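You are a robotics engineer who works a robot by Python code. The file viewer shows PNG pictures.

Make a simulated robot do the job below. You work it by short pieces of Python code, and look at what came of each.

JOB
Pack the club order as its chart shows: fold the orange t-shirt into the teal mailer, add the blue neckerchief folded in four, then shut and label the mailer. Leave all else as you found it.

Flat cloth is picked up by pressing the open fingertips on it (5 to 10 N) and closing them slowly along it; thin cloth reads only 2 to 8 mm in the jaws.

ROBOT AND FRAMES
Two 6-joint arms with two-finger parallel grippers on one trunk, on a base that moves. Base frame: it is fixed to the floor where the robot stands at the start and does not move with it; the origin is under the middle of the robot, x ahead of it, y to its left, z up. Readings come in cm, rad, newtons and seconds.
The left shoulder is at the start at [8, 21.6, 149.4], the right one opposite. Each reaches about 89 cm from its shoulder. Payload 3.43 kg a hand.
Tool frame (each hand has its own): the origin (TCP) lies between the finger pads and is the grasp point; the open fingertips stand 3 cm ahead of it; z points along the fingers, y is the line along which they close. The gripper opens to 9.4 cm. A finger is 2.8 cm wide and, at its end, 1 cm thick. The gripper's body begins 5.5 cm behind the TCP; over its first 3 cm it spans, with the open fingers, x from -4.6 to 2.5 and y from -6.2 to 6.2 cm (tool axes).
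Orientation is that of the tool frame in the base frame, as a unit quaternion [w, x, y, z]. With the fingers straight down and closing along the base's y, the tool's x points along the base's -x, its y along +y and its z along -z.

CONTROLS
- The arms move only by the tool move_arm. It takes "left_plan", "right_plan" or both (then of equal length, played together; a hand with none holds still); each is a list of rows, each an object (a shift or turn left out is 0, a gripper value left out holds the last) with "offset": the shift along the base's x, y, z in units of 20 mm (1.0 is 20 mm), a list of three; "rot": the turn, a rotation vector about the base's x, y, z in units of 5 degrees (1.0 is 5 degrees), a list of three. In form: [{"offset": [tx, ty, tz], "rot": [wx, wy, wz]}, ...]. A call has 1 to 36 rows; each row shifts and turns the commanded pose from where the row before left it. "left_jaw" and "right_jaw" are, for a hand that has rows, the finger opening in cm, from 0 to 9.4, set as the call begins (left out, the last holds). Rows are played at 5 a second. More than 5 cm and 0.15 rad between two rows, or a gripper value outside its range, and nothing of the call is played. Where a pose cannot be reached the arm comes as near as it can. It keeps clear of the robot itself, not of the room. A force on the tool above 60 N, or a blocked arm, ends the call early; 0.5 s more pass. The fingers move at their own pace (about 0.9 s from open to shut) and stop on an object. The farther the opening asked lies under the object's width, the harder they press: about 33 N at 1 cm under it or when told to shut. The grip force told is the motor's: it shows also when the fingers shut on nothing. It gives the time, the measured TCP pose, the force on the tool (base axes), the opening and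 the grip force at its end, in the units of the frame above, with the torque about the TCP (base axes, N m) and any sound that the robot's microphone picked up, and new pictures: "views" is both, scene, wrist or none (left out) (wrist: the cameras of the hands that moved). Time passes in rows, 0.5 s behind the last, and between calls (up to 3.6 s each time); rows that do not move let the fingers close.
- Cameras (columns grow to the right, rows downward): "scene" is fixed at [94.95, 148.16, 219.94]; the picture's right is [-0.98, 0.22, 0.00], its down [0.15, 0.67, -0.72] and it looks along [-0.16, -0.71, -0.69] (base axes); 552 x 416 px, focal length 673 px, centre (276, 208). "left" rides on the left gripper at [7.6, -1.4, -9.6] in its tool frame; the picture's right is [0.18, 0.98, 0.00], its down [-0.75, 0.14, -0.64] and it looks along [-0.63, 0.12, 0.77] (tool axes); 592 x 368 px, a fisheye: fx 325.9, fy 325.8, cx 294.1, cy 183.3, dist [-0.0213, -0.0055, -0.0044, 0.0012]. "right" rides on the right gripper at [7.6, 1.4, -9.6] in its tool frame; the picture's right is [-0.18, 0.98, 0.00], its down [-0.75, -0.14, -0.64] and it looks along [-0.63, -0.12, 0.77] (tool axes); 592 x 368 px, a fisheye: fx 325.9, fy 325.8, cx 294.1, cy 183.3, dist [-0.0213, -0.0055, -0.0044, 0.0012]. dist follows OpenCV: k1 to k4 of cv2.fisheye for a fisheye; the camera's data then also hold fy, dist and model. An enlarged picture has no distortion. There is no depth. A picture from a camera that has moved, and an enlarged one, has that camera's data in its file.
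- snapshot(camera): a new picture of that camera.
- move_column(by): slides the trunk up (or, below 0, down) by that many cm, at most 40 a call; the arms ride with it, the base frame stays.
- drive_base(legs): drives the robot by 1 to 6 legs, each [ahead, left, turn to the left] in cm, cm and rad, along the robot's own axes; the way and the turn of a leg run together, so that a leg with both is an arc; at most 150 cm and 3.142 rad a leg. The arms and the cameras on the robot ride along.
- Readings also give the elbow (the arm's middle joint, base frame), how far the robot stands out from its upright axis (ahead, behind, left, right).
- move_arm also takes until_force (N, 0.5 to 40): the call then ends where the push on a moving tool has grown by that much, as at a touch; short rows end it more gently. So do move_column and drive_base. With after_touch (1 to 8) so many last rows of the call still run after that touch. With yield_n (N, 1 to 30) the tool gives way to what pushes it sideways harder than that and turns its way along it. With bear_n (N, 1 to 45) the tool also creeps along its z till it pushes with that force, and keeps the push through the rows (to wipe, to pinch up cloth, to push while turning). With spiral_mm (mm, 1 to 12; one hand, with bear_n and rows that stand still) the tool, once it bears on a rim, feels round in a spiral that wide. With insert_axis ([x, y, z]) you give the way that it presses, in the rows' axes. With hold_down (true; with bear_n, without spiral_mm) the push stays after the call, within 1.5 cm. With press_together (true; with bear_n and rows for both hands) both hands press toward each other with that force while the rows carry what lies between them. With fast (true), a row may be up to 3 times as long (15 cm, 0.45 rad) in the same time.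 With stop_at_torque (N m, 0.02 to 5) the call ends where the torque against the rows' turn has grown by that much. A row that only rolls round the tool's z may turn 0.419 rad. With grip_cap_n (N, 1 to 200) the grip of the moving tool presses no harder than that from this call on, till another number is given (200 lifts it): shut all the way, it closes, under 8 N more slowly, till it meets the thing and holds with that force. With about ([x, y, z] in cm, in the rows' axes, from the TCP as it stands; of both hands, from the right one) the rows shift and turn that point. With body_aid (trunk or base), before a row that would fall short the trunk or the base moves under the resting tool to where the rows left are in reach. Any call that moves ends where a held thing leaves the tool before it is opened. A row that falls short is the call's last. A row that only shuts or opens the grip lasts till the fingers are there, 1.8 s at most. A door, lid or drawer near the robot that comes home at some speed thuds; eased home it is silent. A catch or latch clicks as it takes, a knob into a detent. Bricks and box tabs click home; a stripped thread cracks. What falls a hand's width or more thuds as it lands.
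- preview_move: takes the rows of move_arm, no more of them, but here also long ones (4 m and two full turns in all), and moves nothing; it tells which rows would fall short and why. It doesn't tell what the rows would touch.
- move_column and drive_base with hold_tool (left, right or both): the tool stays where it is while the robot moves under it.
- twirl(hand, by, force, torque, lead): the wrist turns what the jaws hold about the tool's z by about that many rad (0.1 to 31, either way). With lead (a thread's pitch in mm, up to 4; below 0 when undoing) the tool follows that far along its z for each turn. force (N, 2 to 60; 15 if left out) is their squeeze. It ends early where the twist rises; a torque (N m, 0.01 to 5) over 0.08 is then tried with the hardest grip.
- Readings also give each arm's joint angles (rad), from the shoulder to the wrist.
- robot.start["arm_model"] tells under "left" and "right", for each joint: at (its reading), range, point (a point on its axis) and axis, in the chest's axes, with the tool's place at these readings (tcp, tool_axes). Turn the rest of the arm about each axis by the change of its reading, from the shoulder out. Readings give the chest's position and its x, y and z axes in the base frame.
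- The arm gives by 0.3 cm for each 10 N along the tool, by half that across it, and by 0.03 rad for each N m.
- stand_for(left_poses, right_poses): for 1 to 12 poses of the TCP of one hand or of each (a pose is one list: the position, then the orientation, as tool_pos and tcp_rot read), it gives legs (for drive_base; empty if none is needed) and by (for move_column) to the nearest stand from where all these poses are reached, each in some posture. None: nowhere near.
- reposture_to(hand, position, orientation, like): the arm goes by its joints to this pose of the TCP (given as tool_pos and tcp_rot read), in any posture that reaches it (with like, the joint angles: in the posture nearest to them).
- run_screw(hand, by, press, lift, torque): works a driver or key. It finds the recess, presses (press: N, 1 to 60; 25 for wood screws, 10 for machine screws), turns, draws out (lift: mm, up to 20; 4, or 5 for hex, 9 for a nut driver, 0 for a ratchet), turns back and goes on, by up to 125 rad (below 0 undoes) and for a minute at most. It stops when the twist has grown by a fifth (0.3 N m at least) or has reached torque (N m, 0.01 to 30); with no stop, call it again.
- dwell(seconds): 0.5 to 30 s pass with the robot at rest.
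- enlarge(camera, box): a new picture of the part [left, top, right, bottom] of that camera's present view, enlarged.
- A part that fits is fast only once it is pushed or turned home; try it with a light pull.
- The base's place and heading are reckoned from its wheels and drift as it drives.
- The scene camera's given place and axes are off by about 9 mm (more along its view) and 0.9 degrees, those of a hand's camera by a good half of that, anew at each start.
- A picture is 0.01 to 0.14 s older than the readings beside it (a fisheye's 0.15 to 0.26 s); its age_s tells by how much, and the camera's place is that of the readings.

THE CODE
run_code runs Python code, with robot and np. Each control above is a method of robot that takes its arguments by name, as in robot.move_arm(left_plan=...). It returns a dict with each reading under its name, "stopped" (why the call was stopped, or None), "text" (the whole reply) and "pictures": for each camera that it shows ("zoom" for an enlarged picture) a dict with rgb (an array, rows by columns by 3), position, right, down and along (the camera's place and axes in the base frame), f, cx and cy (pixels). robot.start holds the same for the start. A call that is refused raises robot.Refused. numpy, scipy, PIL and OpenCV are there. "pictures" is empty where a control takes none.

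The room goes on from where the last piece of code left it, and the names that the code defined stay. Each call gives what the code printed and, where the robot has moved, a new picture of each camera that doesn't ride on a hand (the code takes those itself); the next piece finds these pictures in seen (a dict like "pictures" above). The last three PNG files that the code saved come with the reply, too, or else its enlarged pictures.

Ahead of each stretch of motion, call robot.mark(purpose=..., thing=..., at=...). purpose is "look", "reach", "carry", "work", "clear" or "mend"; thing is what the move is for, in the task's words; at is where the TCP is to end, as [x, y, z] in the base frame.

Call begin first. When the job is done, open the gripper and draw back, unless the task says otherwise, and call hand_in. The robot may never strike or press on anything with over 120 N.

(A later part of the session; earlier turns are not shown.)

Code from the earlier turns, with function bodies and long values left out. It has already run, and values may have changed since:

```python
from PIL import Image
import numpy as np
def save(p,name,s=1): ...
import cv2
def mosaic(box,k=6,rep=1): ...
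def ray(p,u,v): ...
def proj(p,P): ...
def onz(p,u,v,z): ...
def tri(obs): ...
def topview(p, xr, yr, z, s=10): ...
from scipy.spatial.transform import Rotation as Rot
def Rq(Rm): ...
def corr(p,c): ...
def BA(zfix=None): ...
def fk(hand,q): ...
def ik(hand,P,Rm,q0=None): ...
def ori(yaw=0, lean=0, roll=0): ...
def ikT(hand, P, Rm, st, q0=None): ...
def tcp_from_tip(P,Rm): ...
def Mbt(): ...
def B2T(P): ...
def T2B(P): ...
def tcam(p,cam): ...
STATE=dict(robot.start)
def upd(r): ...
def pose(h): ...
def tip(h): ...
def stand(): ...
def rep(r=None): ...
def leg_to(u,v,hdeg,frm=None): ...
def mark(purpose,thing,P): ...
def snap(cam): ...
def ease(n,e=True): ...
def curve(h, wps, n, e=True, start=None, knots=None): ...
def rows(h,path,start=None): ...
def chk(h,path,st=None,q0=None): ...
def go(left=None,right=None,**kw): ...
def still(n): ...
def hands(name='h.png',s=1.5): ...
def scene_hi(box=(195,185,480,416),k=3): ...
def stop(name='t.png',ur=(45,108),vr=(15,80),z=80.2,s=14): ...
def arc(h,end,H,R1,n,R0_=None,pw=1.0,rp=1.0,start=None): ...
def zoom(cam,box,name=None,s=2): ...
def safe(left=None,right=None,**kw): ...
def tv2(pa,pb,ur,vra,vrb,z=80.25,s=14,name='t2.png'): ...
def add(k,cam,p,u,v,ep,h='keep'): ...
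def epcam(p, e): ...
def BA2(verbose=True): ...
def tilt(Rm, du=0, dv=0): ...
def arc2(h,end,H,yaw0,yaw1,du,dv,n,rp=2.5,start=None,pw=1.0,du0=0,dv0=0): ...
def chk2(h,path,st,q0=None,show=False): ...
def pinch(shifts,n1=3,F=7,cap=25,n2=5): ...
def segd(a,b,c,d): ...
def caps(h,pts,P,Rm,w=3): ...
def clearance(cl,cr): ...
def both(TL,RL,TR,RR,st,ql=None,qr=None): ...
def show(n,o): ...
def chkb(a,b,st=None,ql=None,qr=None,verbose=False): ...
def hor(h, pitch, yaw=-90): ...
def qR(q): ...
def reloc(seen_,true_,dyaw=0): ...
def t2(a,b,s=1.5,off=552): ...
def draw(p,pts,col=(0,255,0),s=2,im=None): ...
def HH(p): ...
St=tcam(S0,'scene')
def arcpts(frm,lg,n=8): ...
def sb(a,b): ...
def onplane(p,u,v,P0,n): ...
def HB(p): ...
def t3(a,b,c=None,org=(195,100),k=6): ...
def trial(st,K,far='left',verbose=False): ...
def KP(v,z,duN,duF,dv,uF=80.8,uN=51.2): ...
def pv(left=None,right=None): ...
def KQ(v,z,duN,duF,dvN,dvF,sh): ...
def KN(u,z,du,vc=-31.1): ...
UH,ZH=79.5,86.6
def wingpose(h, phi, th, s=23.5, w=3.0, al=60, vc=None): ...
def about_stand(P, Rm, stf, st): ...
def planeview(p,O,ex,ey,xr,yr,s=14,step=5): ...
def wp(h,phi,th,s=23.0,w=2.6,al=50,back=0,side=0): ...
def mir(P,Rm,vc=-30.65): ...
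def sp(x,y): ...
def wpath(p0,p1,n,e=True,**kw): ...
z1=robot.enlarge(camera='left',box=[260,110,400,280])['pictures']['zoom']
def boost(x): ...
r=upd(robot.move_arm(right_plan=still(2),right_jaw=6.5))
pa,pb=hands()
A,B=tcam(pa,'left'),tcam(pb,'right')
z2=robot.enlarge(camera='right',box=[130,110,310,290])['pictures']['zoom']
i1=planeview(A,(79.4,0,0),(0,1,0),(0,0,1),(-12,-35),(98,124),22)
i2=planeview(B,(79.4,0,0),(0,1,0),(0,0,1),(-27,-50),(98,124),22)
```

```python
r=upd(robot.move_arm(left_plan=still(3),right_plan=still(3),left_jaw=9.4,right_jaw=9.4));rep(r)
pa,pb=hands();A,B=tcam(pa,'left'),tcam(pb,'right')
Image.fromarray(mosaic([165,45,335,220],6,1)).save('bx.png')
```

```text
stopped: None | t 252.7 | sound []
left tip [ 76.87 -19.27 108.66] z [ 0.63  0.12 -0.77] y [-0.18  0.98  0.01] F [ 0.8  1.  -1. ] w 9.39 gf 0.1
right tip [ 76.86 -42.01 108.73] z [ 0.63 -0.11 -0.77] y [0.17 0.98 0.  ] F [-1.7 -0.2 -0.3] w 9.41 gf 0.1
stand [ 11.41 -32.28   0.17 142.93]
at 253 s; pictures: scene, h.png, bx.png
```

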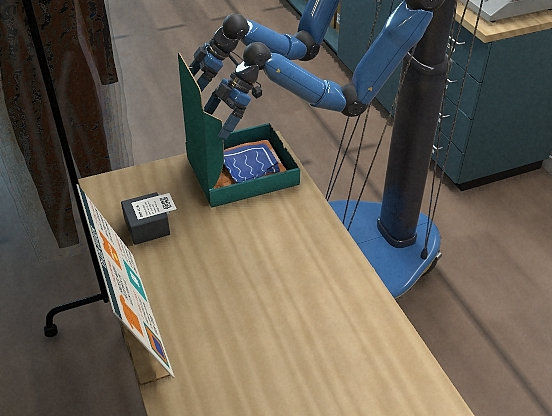

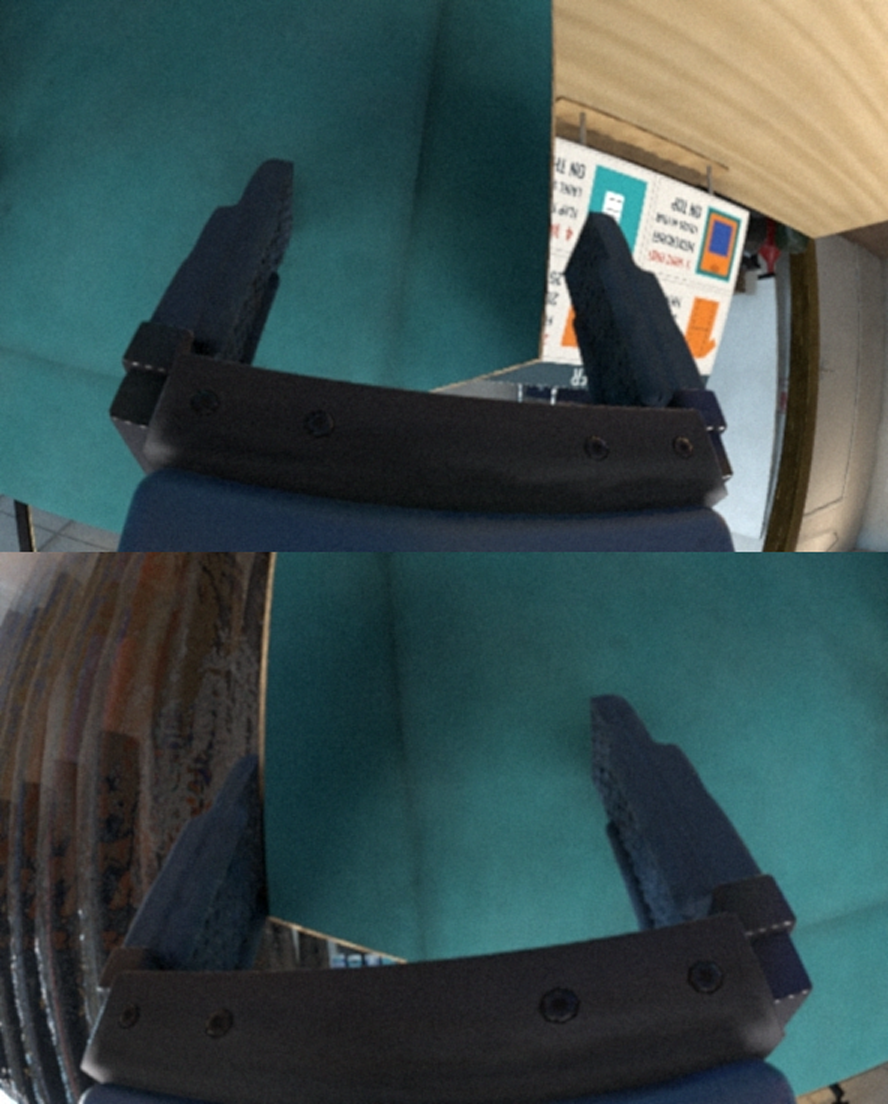

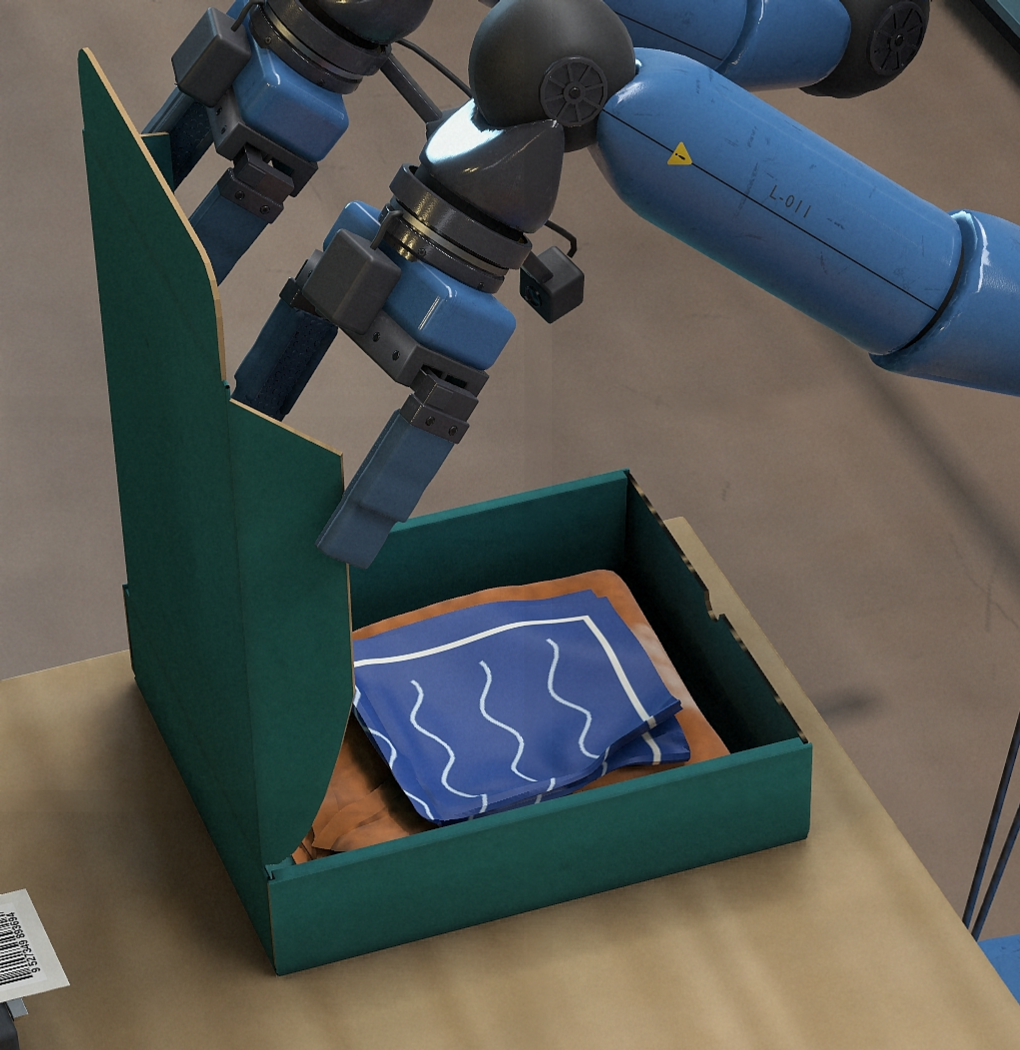

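```python
print('L corner',tri([(St,*sp(341,456)),(A,541/1.5,359/1.5)]))
print('R corner',tri([(St,*sp(169,134)),(B,268/1.5,(916-552)/1.5)]))
print('L root',onz(St,*sp(231,400),114.5))
for nm,p1,z in(('LB bot',(278,973),80),('LF bot',(807,836),80),('LF top',(811,742),86.6),('RF top',(627,470),86.6),('RB bot',(134,678),80),('LB top',(270,880),86.6)):
    print(nm,onz(St,*sp(*p1),z).round(2))
print('flap R',onz(St,*sp(85,49),120.9),onz(St,*sp(76,61),120.9))
z2=robot.enlarge(camera='right',box=[100,110,280,290])['pictures']['zoom'];Image.fromarray(cv2.resize(boost(z2['rgb']),None,fx=1.2,fy=1.2)).save('z.png')
i1=planeview(A,(79.2,0,0),(0,1,0),(0,0,1),(-12,-35),(98,124),22)
i2=planeview(B,(79.2,0,0),(0,1,0),(0,0,1),(-27,-50),(98,124),22)
Image.fromarray(boost(np.hstack([i1,i2]))).save('t.png')
```

```text
L corner (array([ 74.83, -16.21, 112.69]), array([0.13, 0.13]))
R corner (array([ 73.95, -45.78, 112.67]), array([0.01, 0.01]))
L root [ 78.78554268 -19.56316753 114.5       ]
LB bot [ 79.19 -18.68  80.  ]
LF bot [ 49.86 -18.41  80.  ]
LF top [ 49.9  -18.21  86.6 ]
RF top [ 49.88 -44.2   86.6 ]
RB bot [ 79.13 -44.73  80.  ]
LB top [ 79.26 -18.36  86.6 ]
flap R [ 78.79110222 -41.30682942 120.9       ] [ 79.50235614 -40.37672418 120.9       ]
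at 253 s; pictures: z.png, t.png
```

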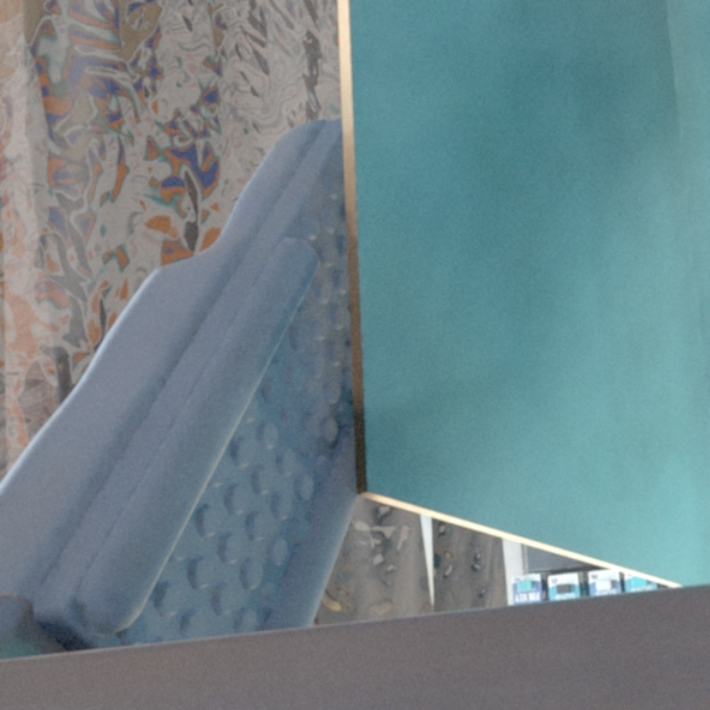

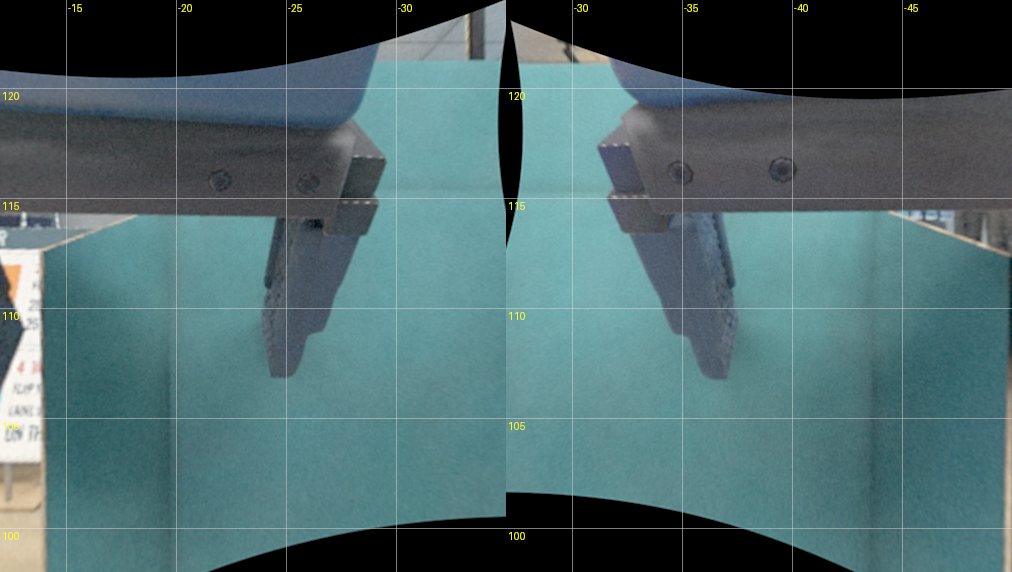

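```python
UH=79.15;VC=-31.5;HW=11.95
def wp(h,phi,th,s=23.0,w=2.6,al=50,back=0,side=0):
    sg=1 if h=='left' else -1
    P,Rm=wingpose(h,phi,th,s,w,al,vc=VC+sg*HW)
    return P-back*Rm[:,2]+np.array([0,sg*side,0]),Rm
def flappose(h,phi,th,w=2.8,v=None,mis=0,sf=28.75):
    v=VC if v is None else v
    C=np.array([UH,v,ZH])+sf*np.array([-np.sin(np.radians(th)),0,np.cos(np.radians(th))])
    a=np.radians(th+phi);P=C+w*np.array([-np.sin(a),0,np.cos(a)])
    return P,tilt(ori(90 if h=='right' else -90),-(th+phi+mis),0)
for h in('right','left'):
 for dz in(0,7.8):
  st2=stand()[:3]+(stand()[3]+dz,);q=STATE[h+'_joint angles'];print(h,dz)
  for ph,w,mis in[(0,7.5,20),(0,7.5,12),(0,2.8,12),(20,2.8,0),(40,2.8,0),(60,2.8,0),(75,2.8,0),(90,2.8,0),(100,2.8,0),(110,2.8,0),(120,2.8,0),(130,2.8,0),(140,2.8,0),(148,2.8,0)]:
    T,Rm=flappose(h,ph,-1,w,mis=mis);q,e,mg,pts=ikT(h,T-3*Rm[:,2],Rm,st2,q);print(' ',ph,w,mis,'e%.1f m%.2f'%(e,mg),np.round(q,2),'elb',np.round(pts[3],0),'wr',np.round(pts[5],0))
```

```text
right 0
  0 7.5 20 e0.7 m0.00 [-0.4   0.96  0.    1.38 -0.14 -2.01 -1.25] elb [ 49. -41. 125.] wr [ 72. -31. 145.]
  0 7.5 12 e1.9 m0.00 [-0.38  1.07  0.    1.16 -0.08 -2.01 -1.23] elb [ 51. -41. 129.] wr [ 76. -31. 145.]
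  0 2.8 12 e0.1 m0.00 [-0.38  0.98  0.    1.21 -0.08 -2.01 -1.23] elb [ 49. -42. 126.] wr [ 75. -31. 141.]
  20 2.8 0 e0.0 m0.03 [-0.4   0.86  0.    1.43 -0.14 -1.98 -1.24] elb [ 47. -42. 122.] wr [ 71. -32. 140.]
  40 2.8 0 e0.0 m0.27 [-0.47  0.62  0.    1.74 -0.29 -1.73 -1.24] elb [ 41. -43. 116.] wr [ 63. -32. 136.]
  60 2.8 0 e0.0 m0.66 [-0.53  0.39  0.    1.89 -0.46 -1.35 -1.16] elb [ 34. -45. 111.] wr [ 57. -32. 129.]
  75 2.8 0 e0.0 m0.68 [-0.57  0.25  0.    1.88 -0.66 -1.   -1.  ] elb [ 30. -47. 109.] wr [ 54. -32. 123.]
  90 2.8 0 e0.0 m0.79 [-0.58  0.17  0.    1.77 -1.05 -0.69 -0.63] elb [ 27. -49. 108.] wr [ 53. -32. 116.]
  100 2.8 0 e0.0 m0.92 [-0.57  0.15  0.    1.65 -1.51 -0.57 -0.18] elb [ 27. -49. 108.] wr [ 54. -32. 111.]
  110 2.8 0 e0.0 m0.82 [-0.56  0.17  0.    1.48 -2.04 -0.6   0.35] elb [ 28. -49. 108.] wr [ 55. -32. 107.]
  120 2.8 0 e0.0 m0.42 [-0.54  0.23  0.    1.27 -2.44 -0.78  0.75] elb [ 30. -48. 109.] wr [ 57. -32. 103.]
  130 2.8 0 e0.0 m0.18 [-0.51  0.34  0.    0.98 -2.69 -1.04  0.99] elb [ 33. -46. 110.] wr [ 59. -32.  99.]
  140 2.8 0 e0.0 m0.03 [-0.48  0.57  0.    0.49 -2.83 -1.44  1.15] elb [ 40. -43. 114.] wr [ 62. -32.  95.]
  148 2.8 0 e2.1 m0.00 [-0.46  0.7   0.    0.21 -2.86 -1.63  1.21] elb [ 43. -42. 118.] wr [ 63. -32.  95.]
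right 7.8
  0 7.5 20 e0.0 m0.11 [-0.4   0.84  0.    1.36 -0.13 -1.89 -1.23] elb [ 47. -42. 129.] wr [ 72. -32. 145.]
  0 7.5 12 e0.0 m0.05 [-0.38  0.93  0.    1.2  -0.08 -1.95 -1.23] elb [ 49. -42. 132.] wr [ 75. -32. 146.]
  0 2.8 12 e0.0 m0.15 [-0.38  0.87  0.    1.17 -0.07 -1.86 -1.22] elb [ 47. -43. 130.] wr [ 75. -32. 141.]
  20 2.8 0 e0.0 m0.19 [-0.4   0.75  0.    1.38 -0.13 -1.82 -1.22] elb [ 45. -43. 127.] wr [ 71. -32. 140.]
  40 2.8 0 e0.0 m0.46 [-0.47  0.5   0.    1.67 -0.29 -1.55 -1.19] elb [ 38. -44. 121.] wr [ 63. -32. 136.]
  60 2.8 0 e0.0 m0.80 [-0.53  0.29  0.    1.77 -0.5  -1.15 -1.06] elb [ 32. -47. 117.] wr [ 57. -32. 129.]
  75 2.8 0 e0.0 m0.85 [-0.57  0.18  0.    1.72 -0.78 -0.83 -0.81] elb [ 28. -48. 116.] wr [ 54. -32. 123.]
  90 2.8 0 e0.0 m1.00 [-0.58  0.14  0.    1.56 -1.35 -0.6  -0.26] elb [ 27. -49. 115.] wr [ 53. -32. 116.]
  100 2.8 0 e0.0 m0.98 [-0.57  0.15  0.    1.4  -1.88 -0.6   0.27] elb [ 27. -49. 116.] wr [ 54. -32. 111.]
  110 2.8 0 e0.0 m0.55 [-0.56  0.21  0.    1.18 -2.31 -0.75  0.7 ] elb [ 29. -48. 116.] wr [ 55. -32. 107.]
  120 2.8 0 e0.0 m0.28 [-0.54  0.33  0.    0.87 -2.59 -1.02  0.98] elb [ 32. -46. 118.] wr [ 57. -32. 103.]
  130 2.8 0 e0.5 m0.11 [-0.51  0.62  0.    0.22 -2.75 -1.47  1.2 ] elb [ 40. -42. 123.] wr [ 59. -32.  99.]
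  140 2.8 0 e3.5 m0.04 [-0.48  0.61  0.    0.22 -2.83 -1.52  1.22] elb [ 41. -43. 123.] wr [ 59. -33.  99.]
  148 2.8 0 e6.0 m0.00 [-0.46  0.61  0.    0.22 -2.86 -1.56  1.23] elb [ 41. -43. 123.] wr [ 60. -34.  99.]
left 0
  0 7.5 20 e0.9 m0.00 [-0.38  0.95  0.    1.4  -0.14 -2.01 -1.28] elb [ 49. -22. 125.] wr [ 72. -32. 145.]
  0 7.5 12 e2.2 m0.00 [-0.36  1.05  0.    1.19 -0.08 -2.01 -1.26] elb [ 50. -22. 128.] wr [ 76. -32. 145.]
  0 2.8 12 e0.4 m0.00 [-0.36  0.96  0.    1.23 -0.07 -2.01 -1.25] elb [ 49. -22. 125.] wr [ 75. -32. 141.]
  20 2.8 0 e0.0 m0.02 [-0.39  0.85  0.    1.45 -0.13 -1.99 -1.26] elb [ 47. -22. 122.] wr [ 71. -32. 140.]
  40 2.8 0 e0.0 m0.27 [-0.45  0.61  0.    1.77 -0.28 -1.74 -1.26] elb [ 41. -21. 115.] wr [ 63. -32. 136.]
  60 2.8 0 e0.0 m0.65 [-0.51  0.38  0.    1.91 -0.44 -1.35 -1.19] elb [ 34. -19. 111.] wr [ 57. -32. 129.]
  75 2.8 0 e0.0 m0.66 [-0.54  0.23  0.    1.91 -0.63 -0.99 -1.03] elb [ 30. -17. 109.] wr [ 54. -32. 123.]
  90 2.8 0 e0.0 m0.77 [-0.55  0.15  0.    1.8  -1.01 -0.66 -0.66] elb [ 27. -15. 108.] wr [ 53. -32. 116.]
  100 2.8 0 e0.0 m0.89 [-0.55  0.13  0.    1.67 -1.49 -0.54 -0.19] elb [ 27. -15. 108.] wr [ 54. -32. 111.]
  110 2.8 0 e0.0 m0.80 [-0.53  0.15  0.    1.51 -2.06 -0.57  0.37] elb [ 27. -15. 108.] wr [ 55. -32. 107.]
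  120 2.8 0 e0.0 m0.40 [-0.51  0.21  0.    1.29 -2.47 -0.75  0.78] elb [ 29. -16. 108.] wr [ 57. -32. 103.]
  130 2.8 0 e0.0 m0.16 [-0.48  0.32  0.    1.02 -2.71 -1.02  1.01] elb [ 33. -18. 110.] wr [ 59. -32.  99.]
  140 2.8 0 e0.0 m0.01 [-0.45  0.53  0.    0.56 -2.85 -1.4   1.17] elb [ 39. -20. 113.] wr [ 62. -32.  95.]
  148 2.8 0 e1.9 m0.00 [-0.45  0.69  0.    0.21 -2.86 -1.64  1.23] elb [ 43. -22. 117.] wr [ 63. -32.  95.]
left 7.8
  0 7.5 20 e0.0 m0.10 [-0.38  0.83  0.    1.39 -0.13 -1.9  -1.26] elb [ 46. -21. 129.] wr [ 72. -32. 145.]
  0 7.5 12 e0.0 m0.04 [-0.36  0.92  0.    1.23 -0.07 -1.97 -1.25] elb [ 48. -22. 132.] wr [ 75. -32. 146.]
  0 2.8 12 e0.0 m0.14 [-0.36  0.86  0.    1.2  -0.07 -1.87 -1.24] elb [ 47. -21. 130.] wr [ 75. -32. 141.]
  20 2.8 0 e0.0 m0.18 [-0.39  0.73  0.    1.4  -0.13 -1.83 -1.24] elb [ 44. -21. 126.] wr [ 71. -32. 140.]
  40 2.8 0 e0.0 m0.45 [-0.45  0.49  0.    1.69 -0.27 -1.55 -1.21] elb [ 38. -19. 121.] wr [ 63. -32. 136.]
  60 2.8 0 e0.0 m0.77 [-0.51  0.28  0.    1.79 -0.47 -1.15 -1.09] elb [ 31. -17. 117.] wr [ 57. -32. 129.]
  75 2.8 0 e0.0 m0.82 [-0.54  0.16  0.    1.74 -0.74 -0.81 -0.84] elb [ 28. -16. 116.] wr [ 54. -32. 123.]
  90 2.8 0 e0.0 m0.98 [-0.55  0.12  0.    1.59 -1.32 -0.57 -0.28] elb [ 26. -15. 115.] wr [ 53. -32. 116.]
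  100 2.8 0 e0.0 m0.98 [-0.55  0.13  0.    1.43 -1.89 -0.57  0.27] elb [ 27. -15. 115.] wr [ 54. -32. 111.]
  110 2.8 0 e0.0 m0.53 [-0.53  0.19  0.    1.21 -2.34 -0.73  0.72] elb [ 28. -16. 116.] wr [ 55. -32. 107.]
  120 2.8 0 e0.0 m0.25 [-0.51  0.3   0.    0.91 -2.61 -1.    1.  ] elb [ 32. -18. 117.] wr [ 57. -32. 103.]
  130 2.8 0 e0.2 m0.09 [-0.48  0.61  0.    0.22 -2.77 -1.48  1.22] elb [ 40. -22. 123.] wr [ 59. -31.  99.]
  140 2.8 0 e3.3 m0.02 [-0.45  0.61  0.    0.22 -2.85 -1.53  1.24] elb [ 41. -21. 123.] wr [ 59. -30.  99.]
  148 2.8 0 e5.8 m0.00 [-0.45  0.61  0.    0.22 -2.86 -1.57  1.25] elb [ 41. -21. 123.] wr [ 60. -30.  99.]
at 253 s; pictures: none, as the robot has not moved
```

```python
def chold(h,th,o,nm,s=22,al=50,be=0):
    sg=1 if h=='left' else -1
    Ry=Rot.from_euler('y',-th,degrees=True).as_matrix();Rz=Rot.from_euler('z',-sg*be,degrees=True).as_matrix()
    P=np.array([UH,VC+sg*HW,ZH])+Ry@np.array([-nm,sg*o,s])
    return P,Ry@Rz@ori(-90*sg,90-al)
st2=stand()[:3]+(stand()[3]+3.5,)
sL=(tip('left')+[0,0,3.5],pose('left')[1]);sR=(tip('right')+[0,0,3.5],pose('right')[1])
WL=[(sL[0]+[-5.5,0,2.5],ori(-15,42)),((70.5,-13,112),ori(-50,42)),chold('left',0,9.5,3.0,be=-12)]
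WR=[(sR[0]+[-5.5,0.5,4.5],ori(15,38)),((71.5,-36,122),tilt(ori(55),-30,0)),((75.5,VC-0.5,123.6),tilt(ori(85),-27,0)),flappose('right',0,-0.7,7.3,mis=24)]
a=curve('left',WL,22,start=sL);b=curve('right',WR,22,start=sR)
o=chkb(a,b,st2,verbose=False)
for i in range(0,22,2):print(i,a[i][0].round(1),b[i][0].round(1),b[i][1][:,2].round(2),b[i][1][:,1].round(2))
q=o['qr']
for ph,th,w,mis in[(0,-0.7,2.3,22),(40,0,2.3,0),(80,0,2.3,0),(100,-2,2.3,0),(120,-5,2.3,0),(130,-7,2.3,0),(138,-9,2.3,0),(142,-10,2.3,0)]:
    T,Rm=flappose('right',ph,th,w,mis=mis);oo=both(*a[-1],T,Rm,st2,o['ql'],q);q=oo['qr'];show((ph,th),oo)
```

```text
errL 0.00 errR 0.87 mL 0.13 mR 0.00 clear 7.0 body body elbz 112
0 [ 76.4 -19.3 112.5] [ 76.3 -42.  112.6] [ 0.63 -0.09 -0.77] [0.14 0.99 0.  ]
2 [ 74.8 -19.3 113.3] [ 74.5 -42.  113.6] [ 0.63 -0.03 -0.78] [0.04 1.   0.  ]
4 [ 73.  -19.3 114.1] [ 72.4 -41.8 115.1] [ 0.62  0.06 -0.78] [-0.1  1.   0. ]
6 [ 71.5 -19.3 114.6] [ 71.4 -41.5 116.7] [ 0.59  0.16 -0.79] [-0.26  0.97 -0.  ]
8 [ 71.  -18.6 114.4] [ 71.4 -40.4 118.6] [ 0.56  0.12 -0.82] [-0.42  0.89 -0.16]
10 [ 70.7 -16.1 113.5] [ 71.4 -38.2 120.6] [ 0.52  0.06 -0.85] [-0.58  0.76 -0.3 ]
12 [ 70.5 -13.6 112.4] [ 71.5 -36.  122. ] [ 0.5   0.   -0.87] [-0.71  0.57 -0.41]
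14 [ 70.9 -12.2 111.3] [ 72.6 -34.  123. ] [ 0.48  0.   -0.88] [-0.82  0.37 -0.44]
16 [ 72.3 -11.2 110.4] [ 74.6 -32.4 123.5] [ 0.46  0.   -0.89] [-0.87  0.17 -0.45]
18 [ 74.1 -10.5 109.5] [ 76.6 -31.8 123.5] [ 0.43  0.   -0.9 ] [-0.9   0.06 -0.43]
20 [ 75.6 -10.1 108.8] [ 78.8 -31.5 122.9] [ 0.41  0.   -0.91] [-0.91  0.01 -0.41]
(0, -0.7) L e0.0 m0.14 [ 0.28  0.64  1.26  0.74 -1.87 -1.4 ] R e0.0 m0.15 [-0.41  0.79  1.41 -0.15 -1.86 -1.23] clear 18.8 fing fing
(40, 0) L e0.0 m0.14 [ 0.28  0.64  1.26  0.74 -1.87 -1.4 ] R e0.0 m0.38 [-0.47  0.54  1.73 -0.3  -1.63 -1.21] clear 18.4 fing fing
(80, 0) L e0.0 m0.14 [ 0.28  0.64  1.26  0.74 -1.87 -1.4 ] R e0.0 m0.79 [-0.57  0.18  1.77 -0.85 -0.79 -0.78] clear 17.7 fing fing
(100, -2) L e0.0 m0.14 [ 0.28  0.64  1.26  0.74 -1.87 -1.4 ] R e0.0 m1.03 [-0.56  0.17  1.53 -1.63 -0.56 -0.02] clear 16.6 fing motor
(120, -5) L e0.0 m0.14 [ 0.28  0.64  1.26  0.74 -1.87 -1.4 ] R e0.0 m0.42 [-0.52  0.29  1.13 -2.44 -0.78  0.79] clear 15.4 fing motor
(130, -7) L e0.0 m0.14 [ 0.28  0.64  1.26  0.74 -1.87 -1.4 ] R e0.0 m0.20 [-0.49  0.43  0.81 -2.66 -1.02  1.02] clear 15.0 fing motor
(138, -9) L e0.0 m0.14 [ 0.28  0.64  1.26  0.74 -1.87 -1.4 ] R e0.2 m0.08 [-0.46  0.7   0.22 -2.78 -1.39  1.2 ] clear 14.8 fing motor
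(142, -10) L e0.0 m0.14 [ 0.28  0.64  1.26  0.74 -1.87 -1.4 ] R e1.4 m0.06 [-0.45  0.7   0.22 -2.8  -1.39  1.21] clear 14.8 fing motor
at 253 s; pictures: none, as the robot has not moved
```

```python
mark('reach','front flap of the teal mailer',(77.6,-31.5,120.5))
r=upd(robot.move_column(by=3.5));rep(r)
sL=(tip('left'),pose('left')[1]);sR=(tip('right'),pose('right')[1])
WL=[(sL[0]+[-5.5,0,2.5],ori(-15,42)),((70.5,-13,112),ori(-50,42)),chold('left',0,9.5,3.0,be=-12)]
WR=[(sR[0]+[-5.5,0.5,4.0],ori(15,38)),((71.0,-36,119.8),tilt(ori(58),-32,0)),((74.8,VC-0.5,120.8),tilt(ori(86),-28,0)),flappose('right',0,-0.7,3.0,mis=22)]
a=curve('left',WL,22);b=curve('right',WR,22)
o=chkb(a,b);chk('right',b)
# clearance of the right fingertips from the lid plane
for T,Rm in b[6::2]:
    f=[T+sy*4.7*Rm[:,1]+sx*1.4*Rm[:,0] for sy in(-1,1) for sx in(-1,1)];print([ (round(p[0],1),round(p[2],1)) for p in f])
print(pv(a,b)[:300])
```

```text
stopped: None | t 253.8 | sound []
left tip [ 76.89 -19.24 112.14] z [ 0.63  0.12 -0.77] y [-0.18  0.98  0.01] F [ 0.8  0.4 -1.4] w 9.39 gf 0.0
right tip [ 76.88 -42.06 112.17] z [ 0.63 -0.11 -0.77] y [0.17 0.98 0.  ] F [-2.1 -1.2  0.3] w 9.41 gf 0.1
stand [ 11.4  -32.28   0.17 146.38]
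errL 0.00 errR 0.00 mL 0.13 mR 0.02 clear 7.1 body body elbz 112
right n 22 maxerr 0.00 minmargin 0.02 min elbow z 113 maxstep 1.5 cm 0.143 rad
[(np.float64(73.7), np.float64(117.2)), (np.float64(71.6), np.float64(115.5)), (np.float64(71.2), np.float64(117.1)), (np.float64(69.0), np.float64(115.4))]
[(np.float64(74.2), np.float64(119.3)), (np.float64(72.3), np.float64(117.8)), (np.float64(70.0), np.float64(117.6)), (np.float64(68.1), np.float64(116.1))]
[(np.float64(74.7), np.float64(121.2)), (np.float64(73.1), np.float64(120.1)), (np.float64(69.0), np.float64(118.0)), (np.float64(67.4), np.float64(116.8))]
[(np.float64(75.1), np.float64(122.4)), (np.float64(73.9), np.float64(121.7)), (np.float64(68.2), np.float64(118.1)), (np.float64(67.0), np.float64(117.4))]
[(np.float64(76.7), np.float64(123.0)), (np.float64(76.0), np.float64(122.5)), (np.float64(68.9), np.float64(118.5)), (np.float64(68.2), np.float64(118.1))]
[(np.float64(78.8), np.float64(123.1)), (np.float64(78.6), np.float64(122.9)), (np.float64(70.6), np.float64(118.6)), (np.float64(70.4), np.float64(118.5))]
[(np.float64(81.1), np.float64(122.1)), (np.float64(81.0), np.float64(122.0)), (np.float64(72.6), np.float64(118.1)), (np.float64(72.5), np.float64(118.1))]
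[(np.float64(83.2), np.float64(120.6)), (np.float64(83.2), np.float64(120.6)), (np.float64(74.5), np.float64(117.0)), (np.float64(74.5), np.float64(117.0))]
every row is in reach
at 254 s; pictures: scene
```

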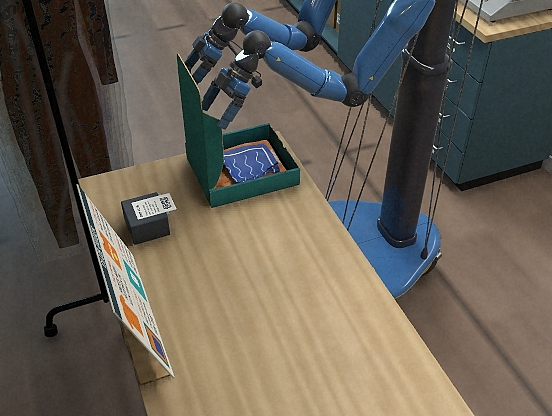

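```python
r=safe(a,b)
pa,pb=hands();A,B=tcam(pa,'left'),tcam(pb,'right')
Image.fromarray(mosaic([165,30,335,220],6,1)).save('bx.png')
```

```text
stopped: None | t 258.8 | sound []
left tip [ 76.13 -10.03 108.69] z [ 0.14 -0.63 -0.77] y [0.98 0.21 0.  ] F [-1.8 -0.4 -1.6] w 9.39 gf 0.0
right tip [ 79.49 -31.49 118.43] z [ 0.37  0.   -0.93] y [-0.93  0.   -0.37] F [-0.8  0.  -0.5] w 9.41 gf 0.1
stand [ 11.41 -32.28   0.17 146.38]
at 259 s; pictures: scene, h.png, bx.png
```

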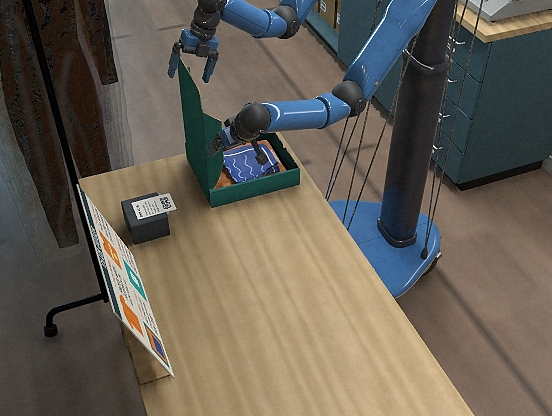

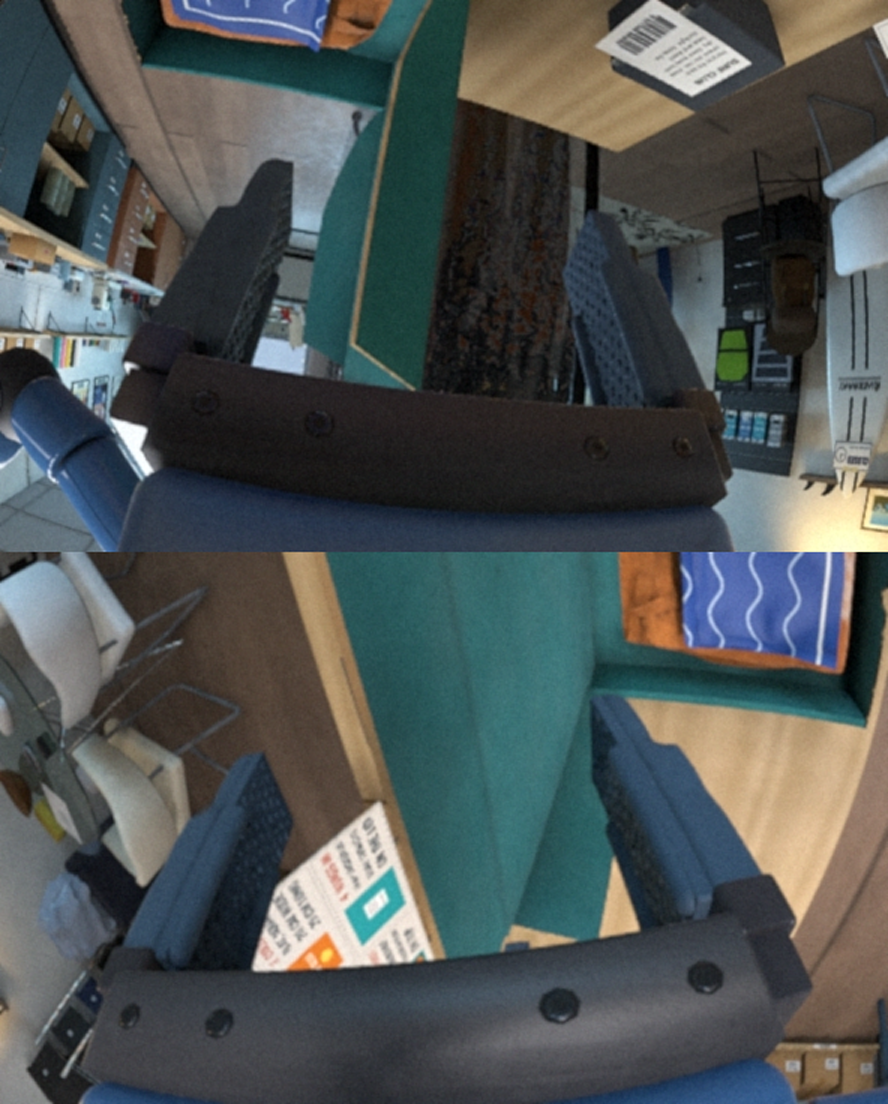

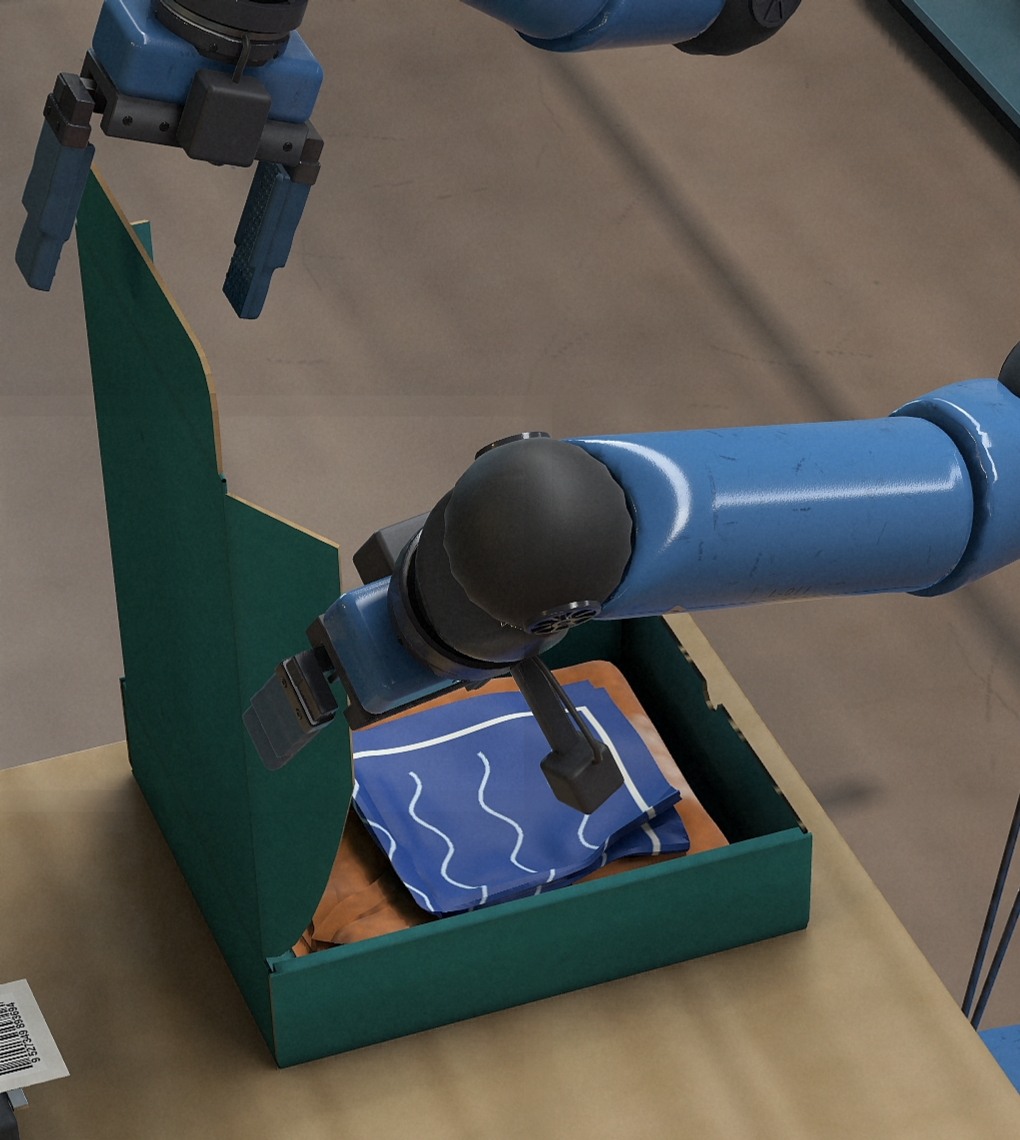

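```python
b=curve('right',[flappose('right',21.5,0,2.3)],4);b+=[b[-1]]*4
r=safe(None,b,right_jaw=0,grip_cap_n=14)
pa,pb=hands();A,B=tcam(pa,'left'),tcam(pb,'right')
Image.fromarray(mosaic([165,30,335,220],6,1)).save('bx.png')
```

```text
stopped: None | t 260.9 | sound []
left tip [ 76.15 -10.03 108.66] z [ 0.14 -0.63 -0.77] y [0.98 0.21 0.  ] F [-1.8 -0.3 -1.6] w 9.39 gf 0.1
right tip [ 78.38 -31.49 117.51] z [ 0.36 -0.   -0.93] y [-0.93  0.   -0.36] F [-2.8  0.4 -1.1] w 5.79 gf 0.0
stand [ 11.4  -32.28   0.17 146.38]
at 262 s; pictures: scene, h.png, bx.png
```

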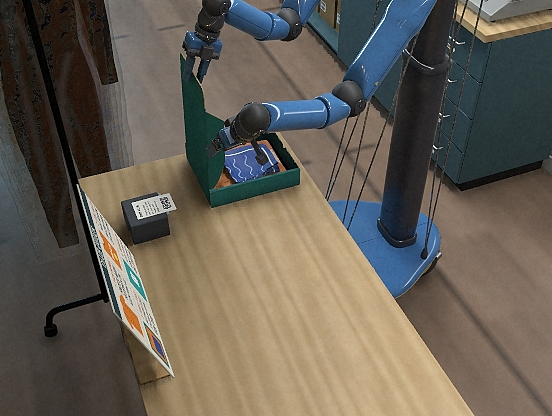

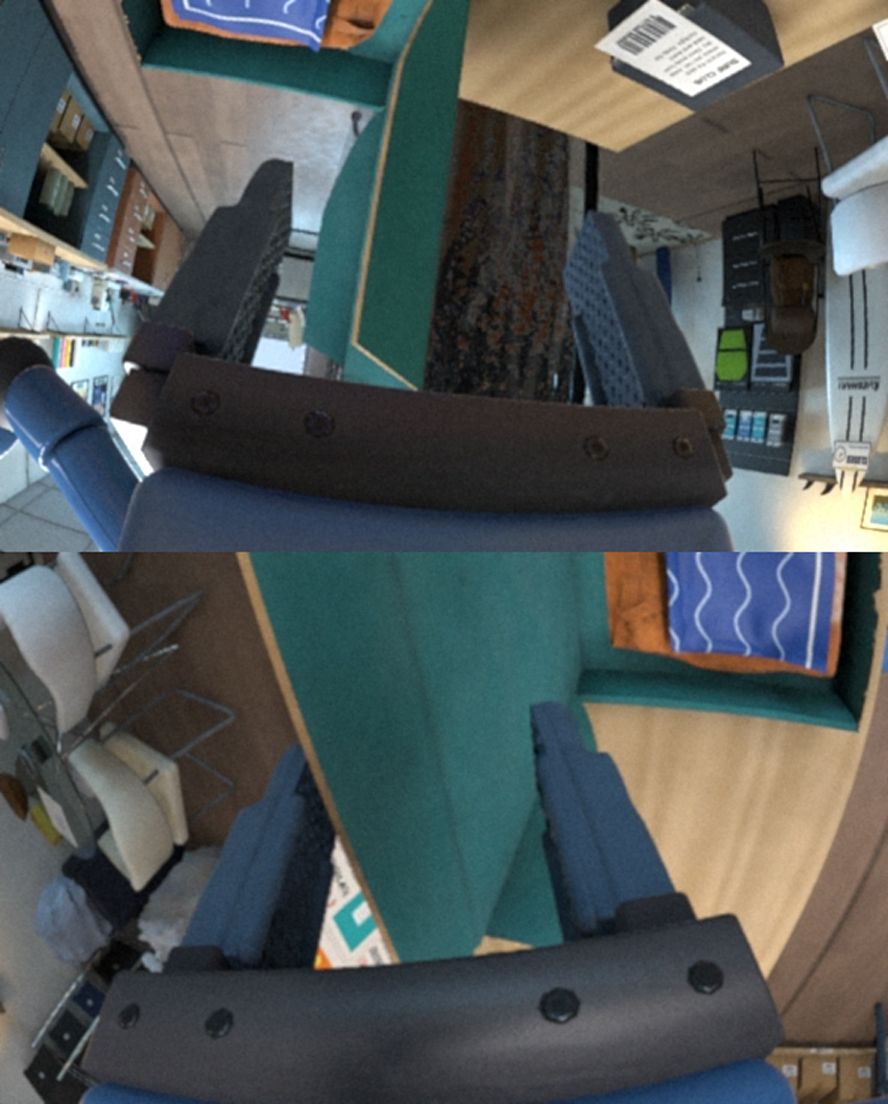

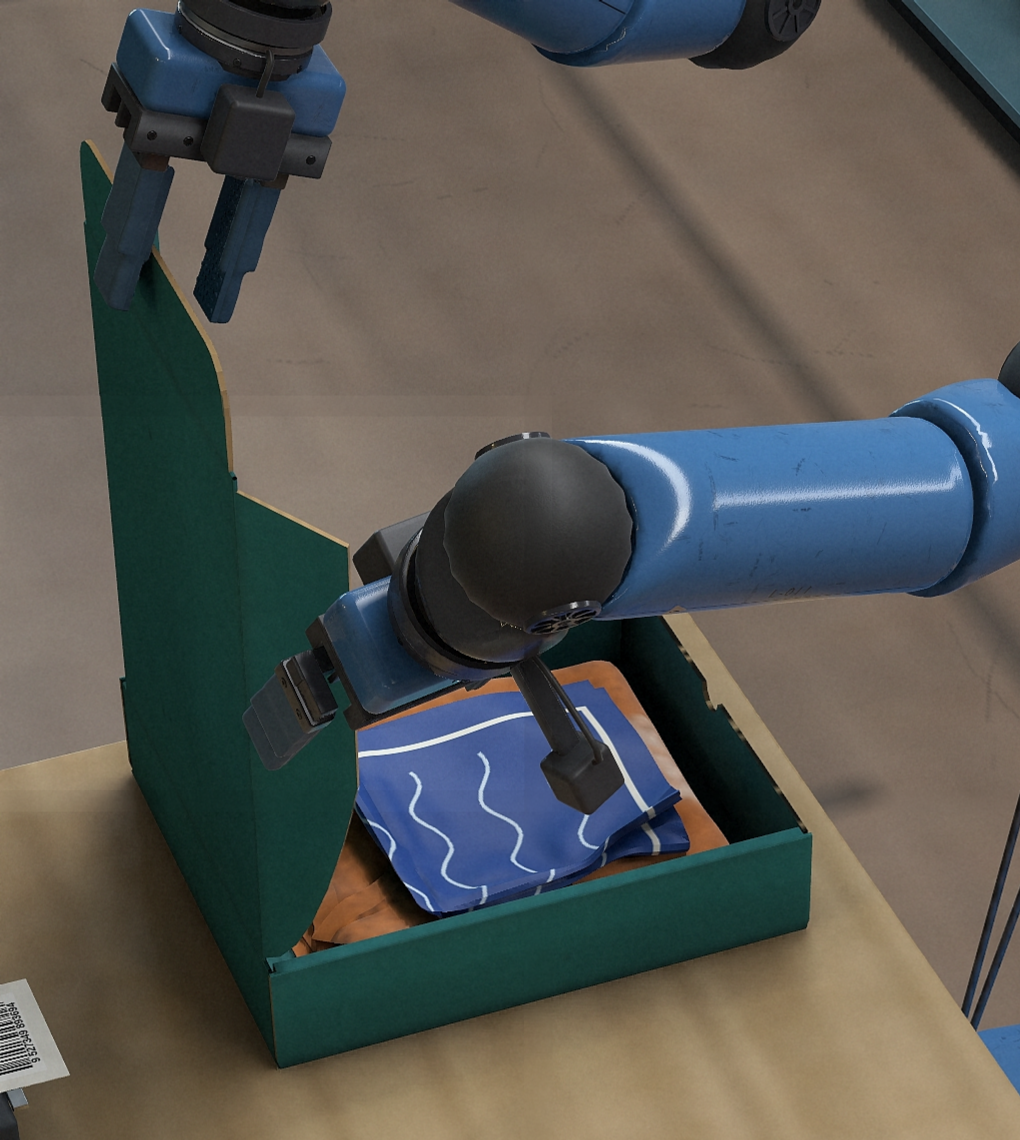

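```python
r=upd(robot.move_arm(right_plan=still(4),right_jaw=0));rep(r)
pa,pb=hands();A,B=tcam(pa,'left'),tcam(pb,'right')
Image.fromarray(mosaic([165,30,335,220],6,1)).save('bx.png')
```

```text
stopped: None | t 265.2 | sound []
left tip [ 76.16 -10.03 108.66] z [ 0.14 -0.63 -0.77] y [0.98 0.21 0.  ] F [-1.8 -0.3 -1.6] w 9.39 gf 0.1
right tip [ 78.33 -31.48 117.39] z [ 0.35 -0.   -0.94] y [-0.94 -0.   -0.35] F [-2.3  1.8 -0.2] w 0.7 gf 23.7
stand [ 11.4  -32.28   0.17 146.38]
at 265 s; pictures: scene, h.png, bx.png
```

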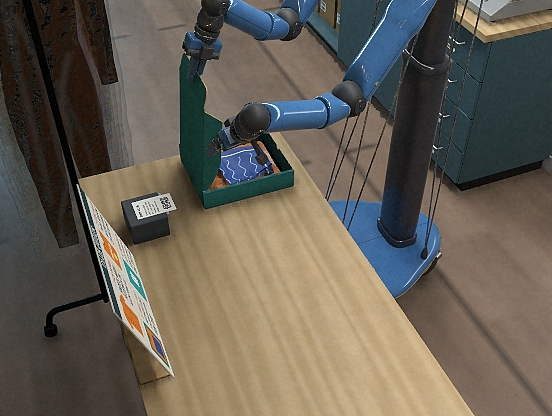

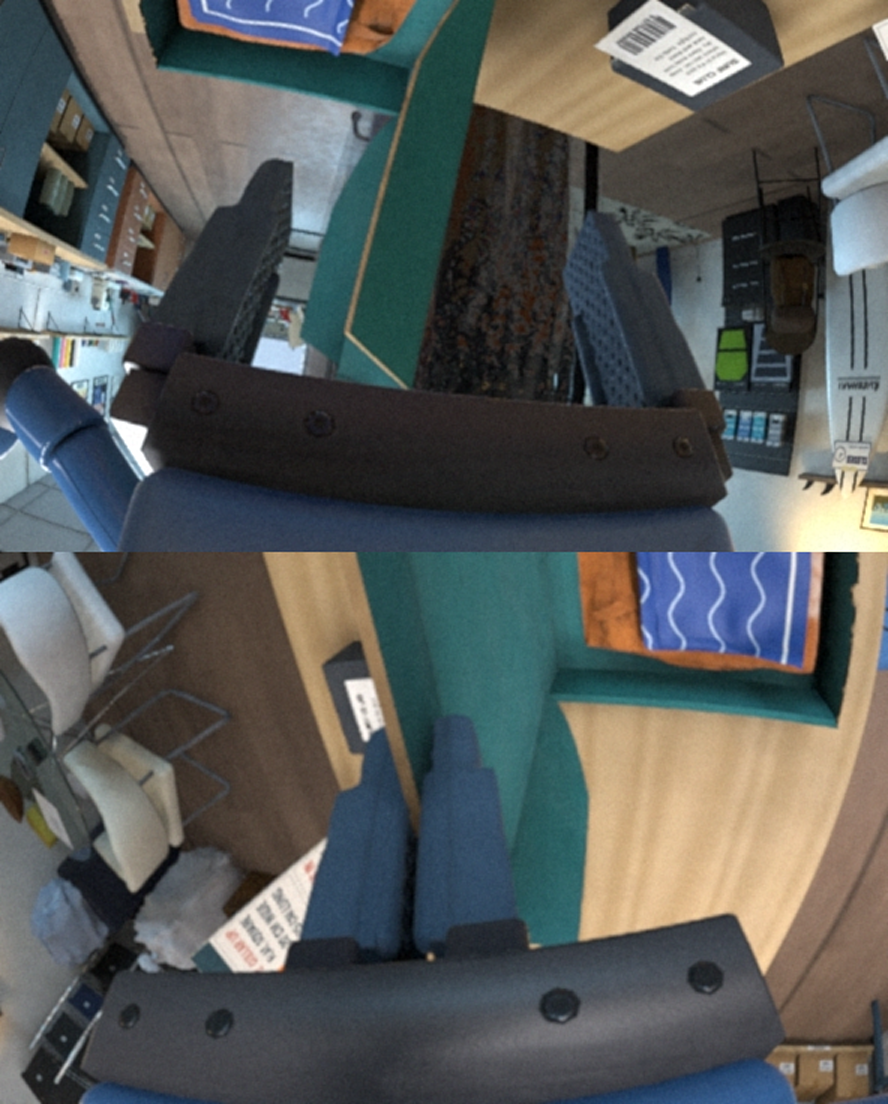

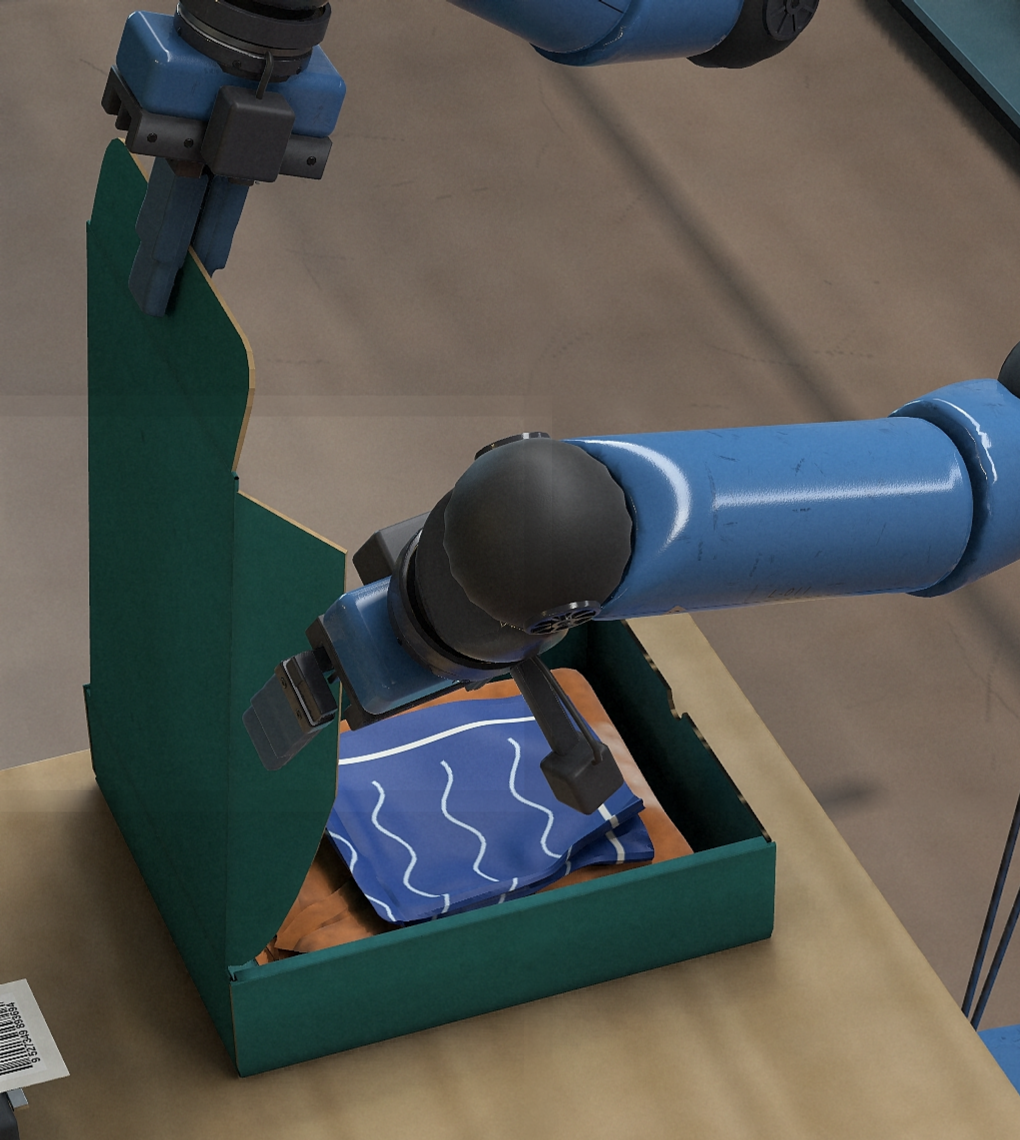

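```python
def sq(x,y): return (165+x/6,30+y/6)
for nm,p1,z in(('LB bot',(241,1076),80),('LF bot',(772,935),80),('LF top',(776,842),86.6),('RB bot',(97,778),80),('LB top',(231,982),86.6)):
    print(nm,onz(St,*sq(*p1),z).round(2))
print('L root',onz(St,*sq(238,490),114.5),'R root',onz(St,*sq(88,222),115.3))
print('L wing corner',tri([(St,*sq(346,551)),(A,347/1.5,331/1.5)]))
print('box corner by cams',onz(B,836/1.5,(726-552)/1.5,86.6),onz(A,158/1.5,68/1.5,86.6),onz(A,404/1.5,113/1.5,86.6),onz(B,551/1.5,(698-552)/1.5,86.6))
print(STATE['right_ft_torque'],STATE['right_force'])
zoom('right',(180,60,380,280),'z2.png',1.3)
```

```text
LB bot [ 81.24 -18.45  80.  ]
LF bot [ 51.87 -18.44  80.  ]
LF top [ 51.9  -18.14  86.6 ]
RB bot [ 81.28 -44.64  80.  ]
LB top [ 81.34 -18.23  86.6 ]
L root [ 78.49044779 -19.44396108 114.5       ] R root [ 78.67381534 -43.16026844 115.3       ]
L wing corner (array([ 74.57, -16.06, 112.33]), array([0.02, 0.02]))
box corner by cams [ 52.4299243 -18.4235257  86.6      ] [ 52.1601592  -44.26823754  86.6       ] [ 81.19773532 -43.62350202  86.6       ] [ 80.93969947 -18.44128172  86.6       ]
[-0.16, 0.01, -0.05] [-2.6, 1.4, -0.2]
at 265 s; pictures: z2.png
```

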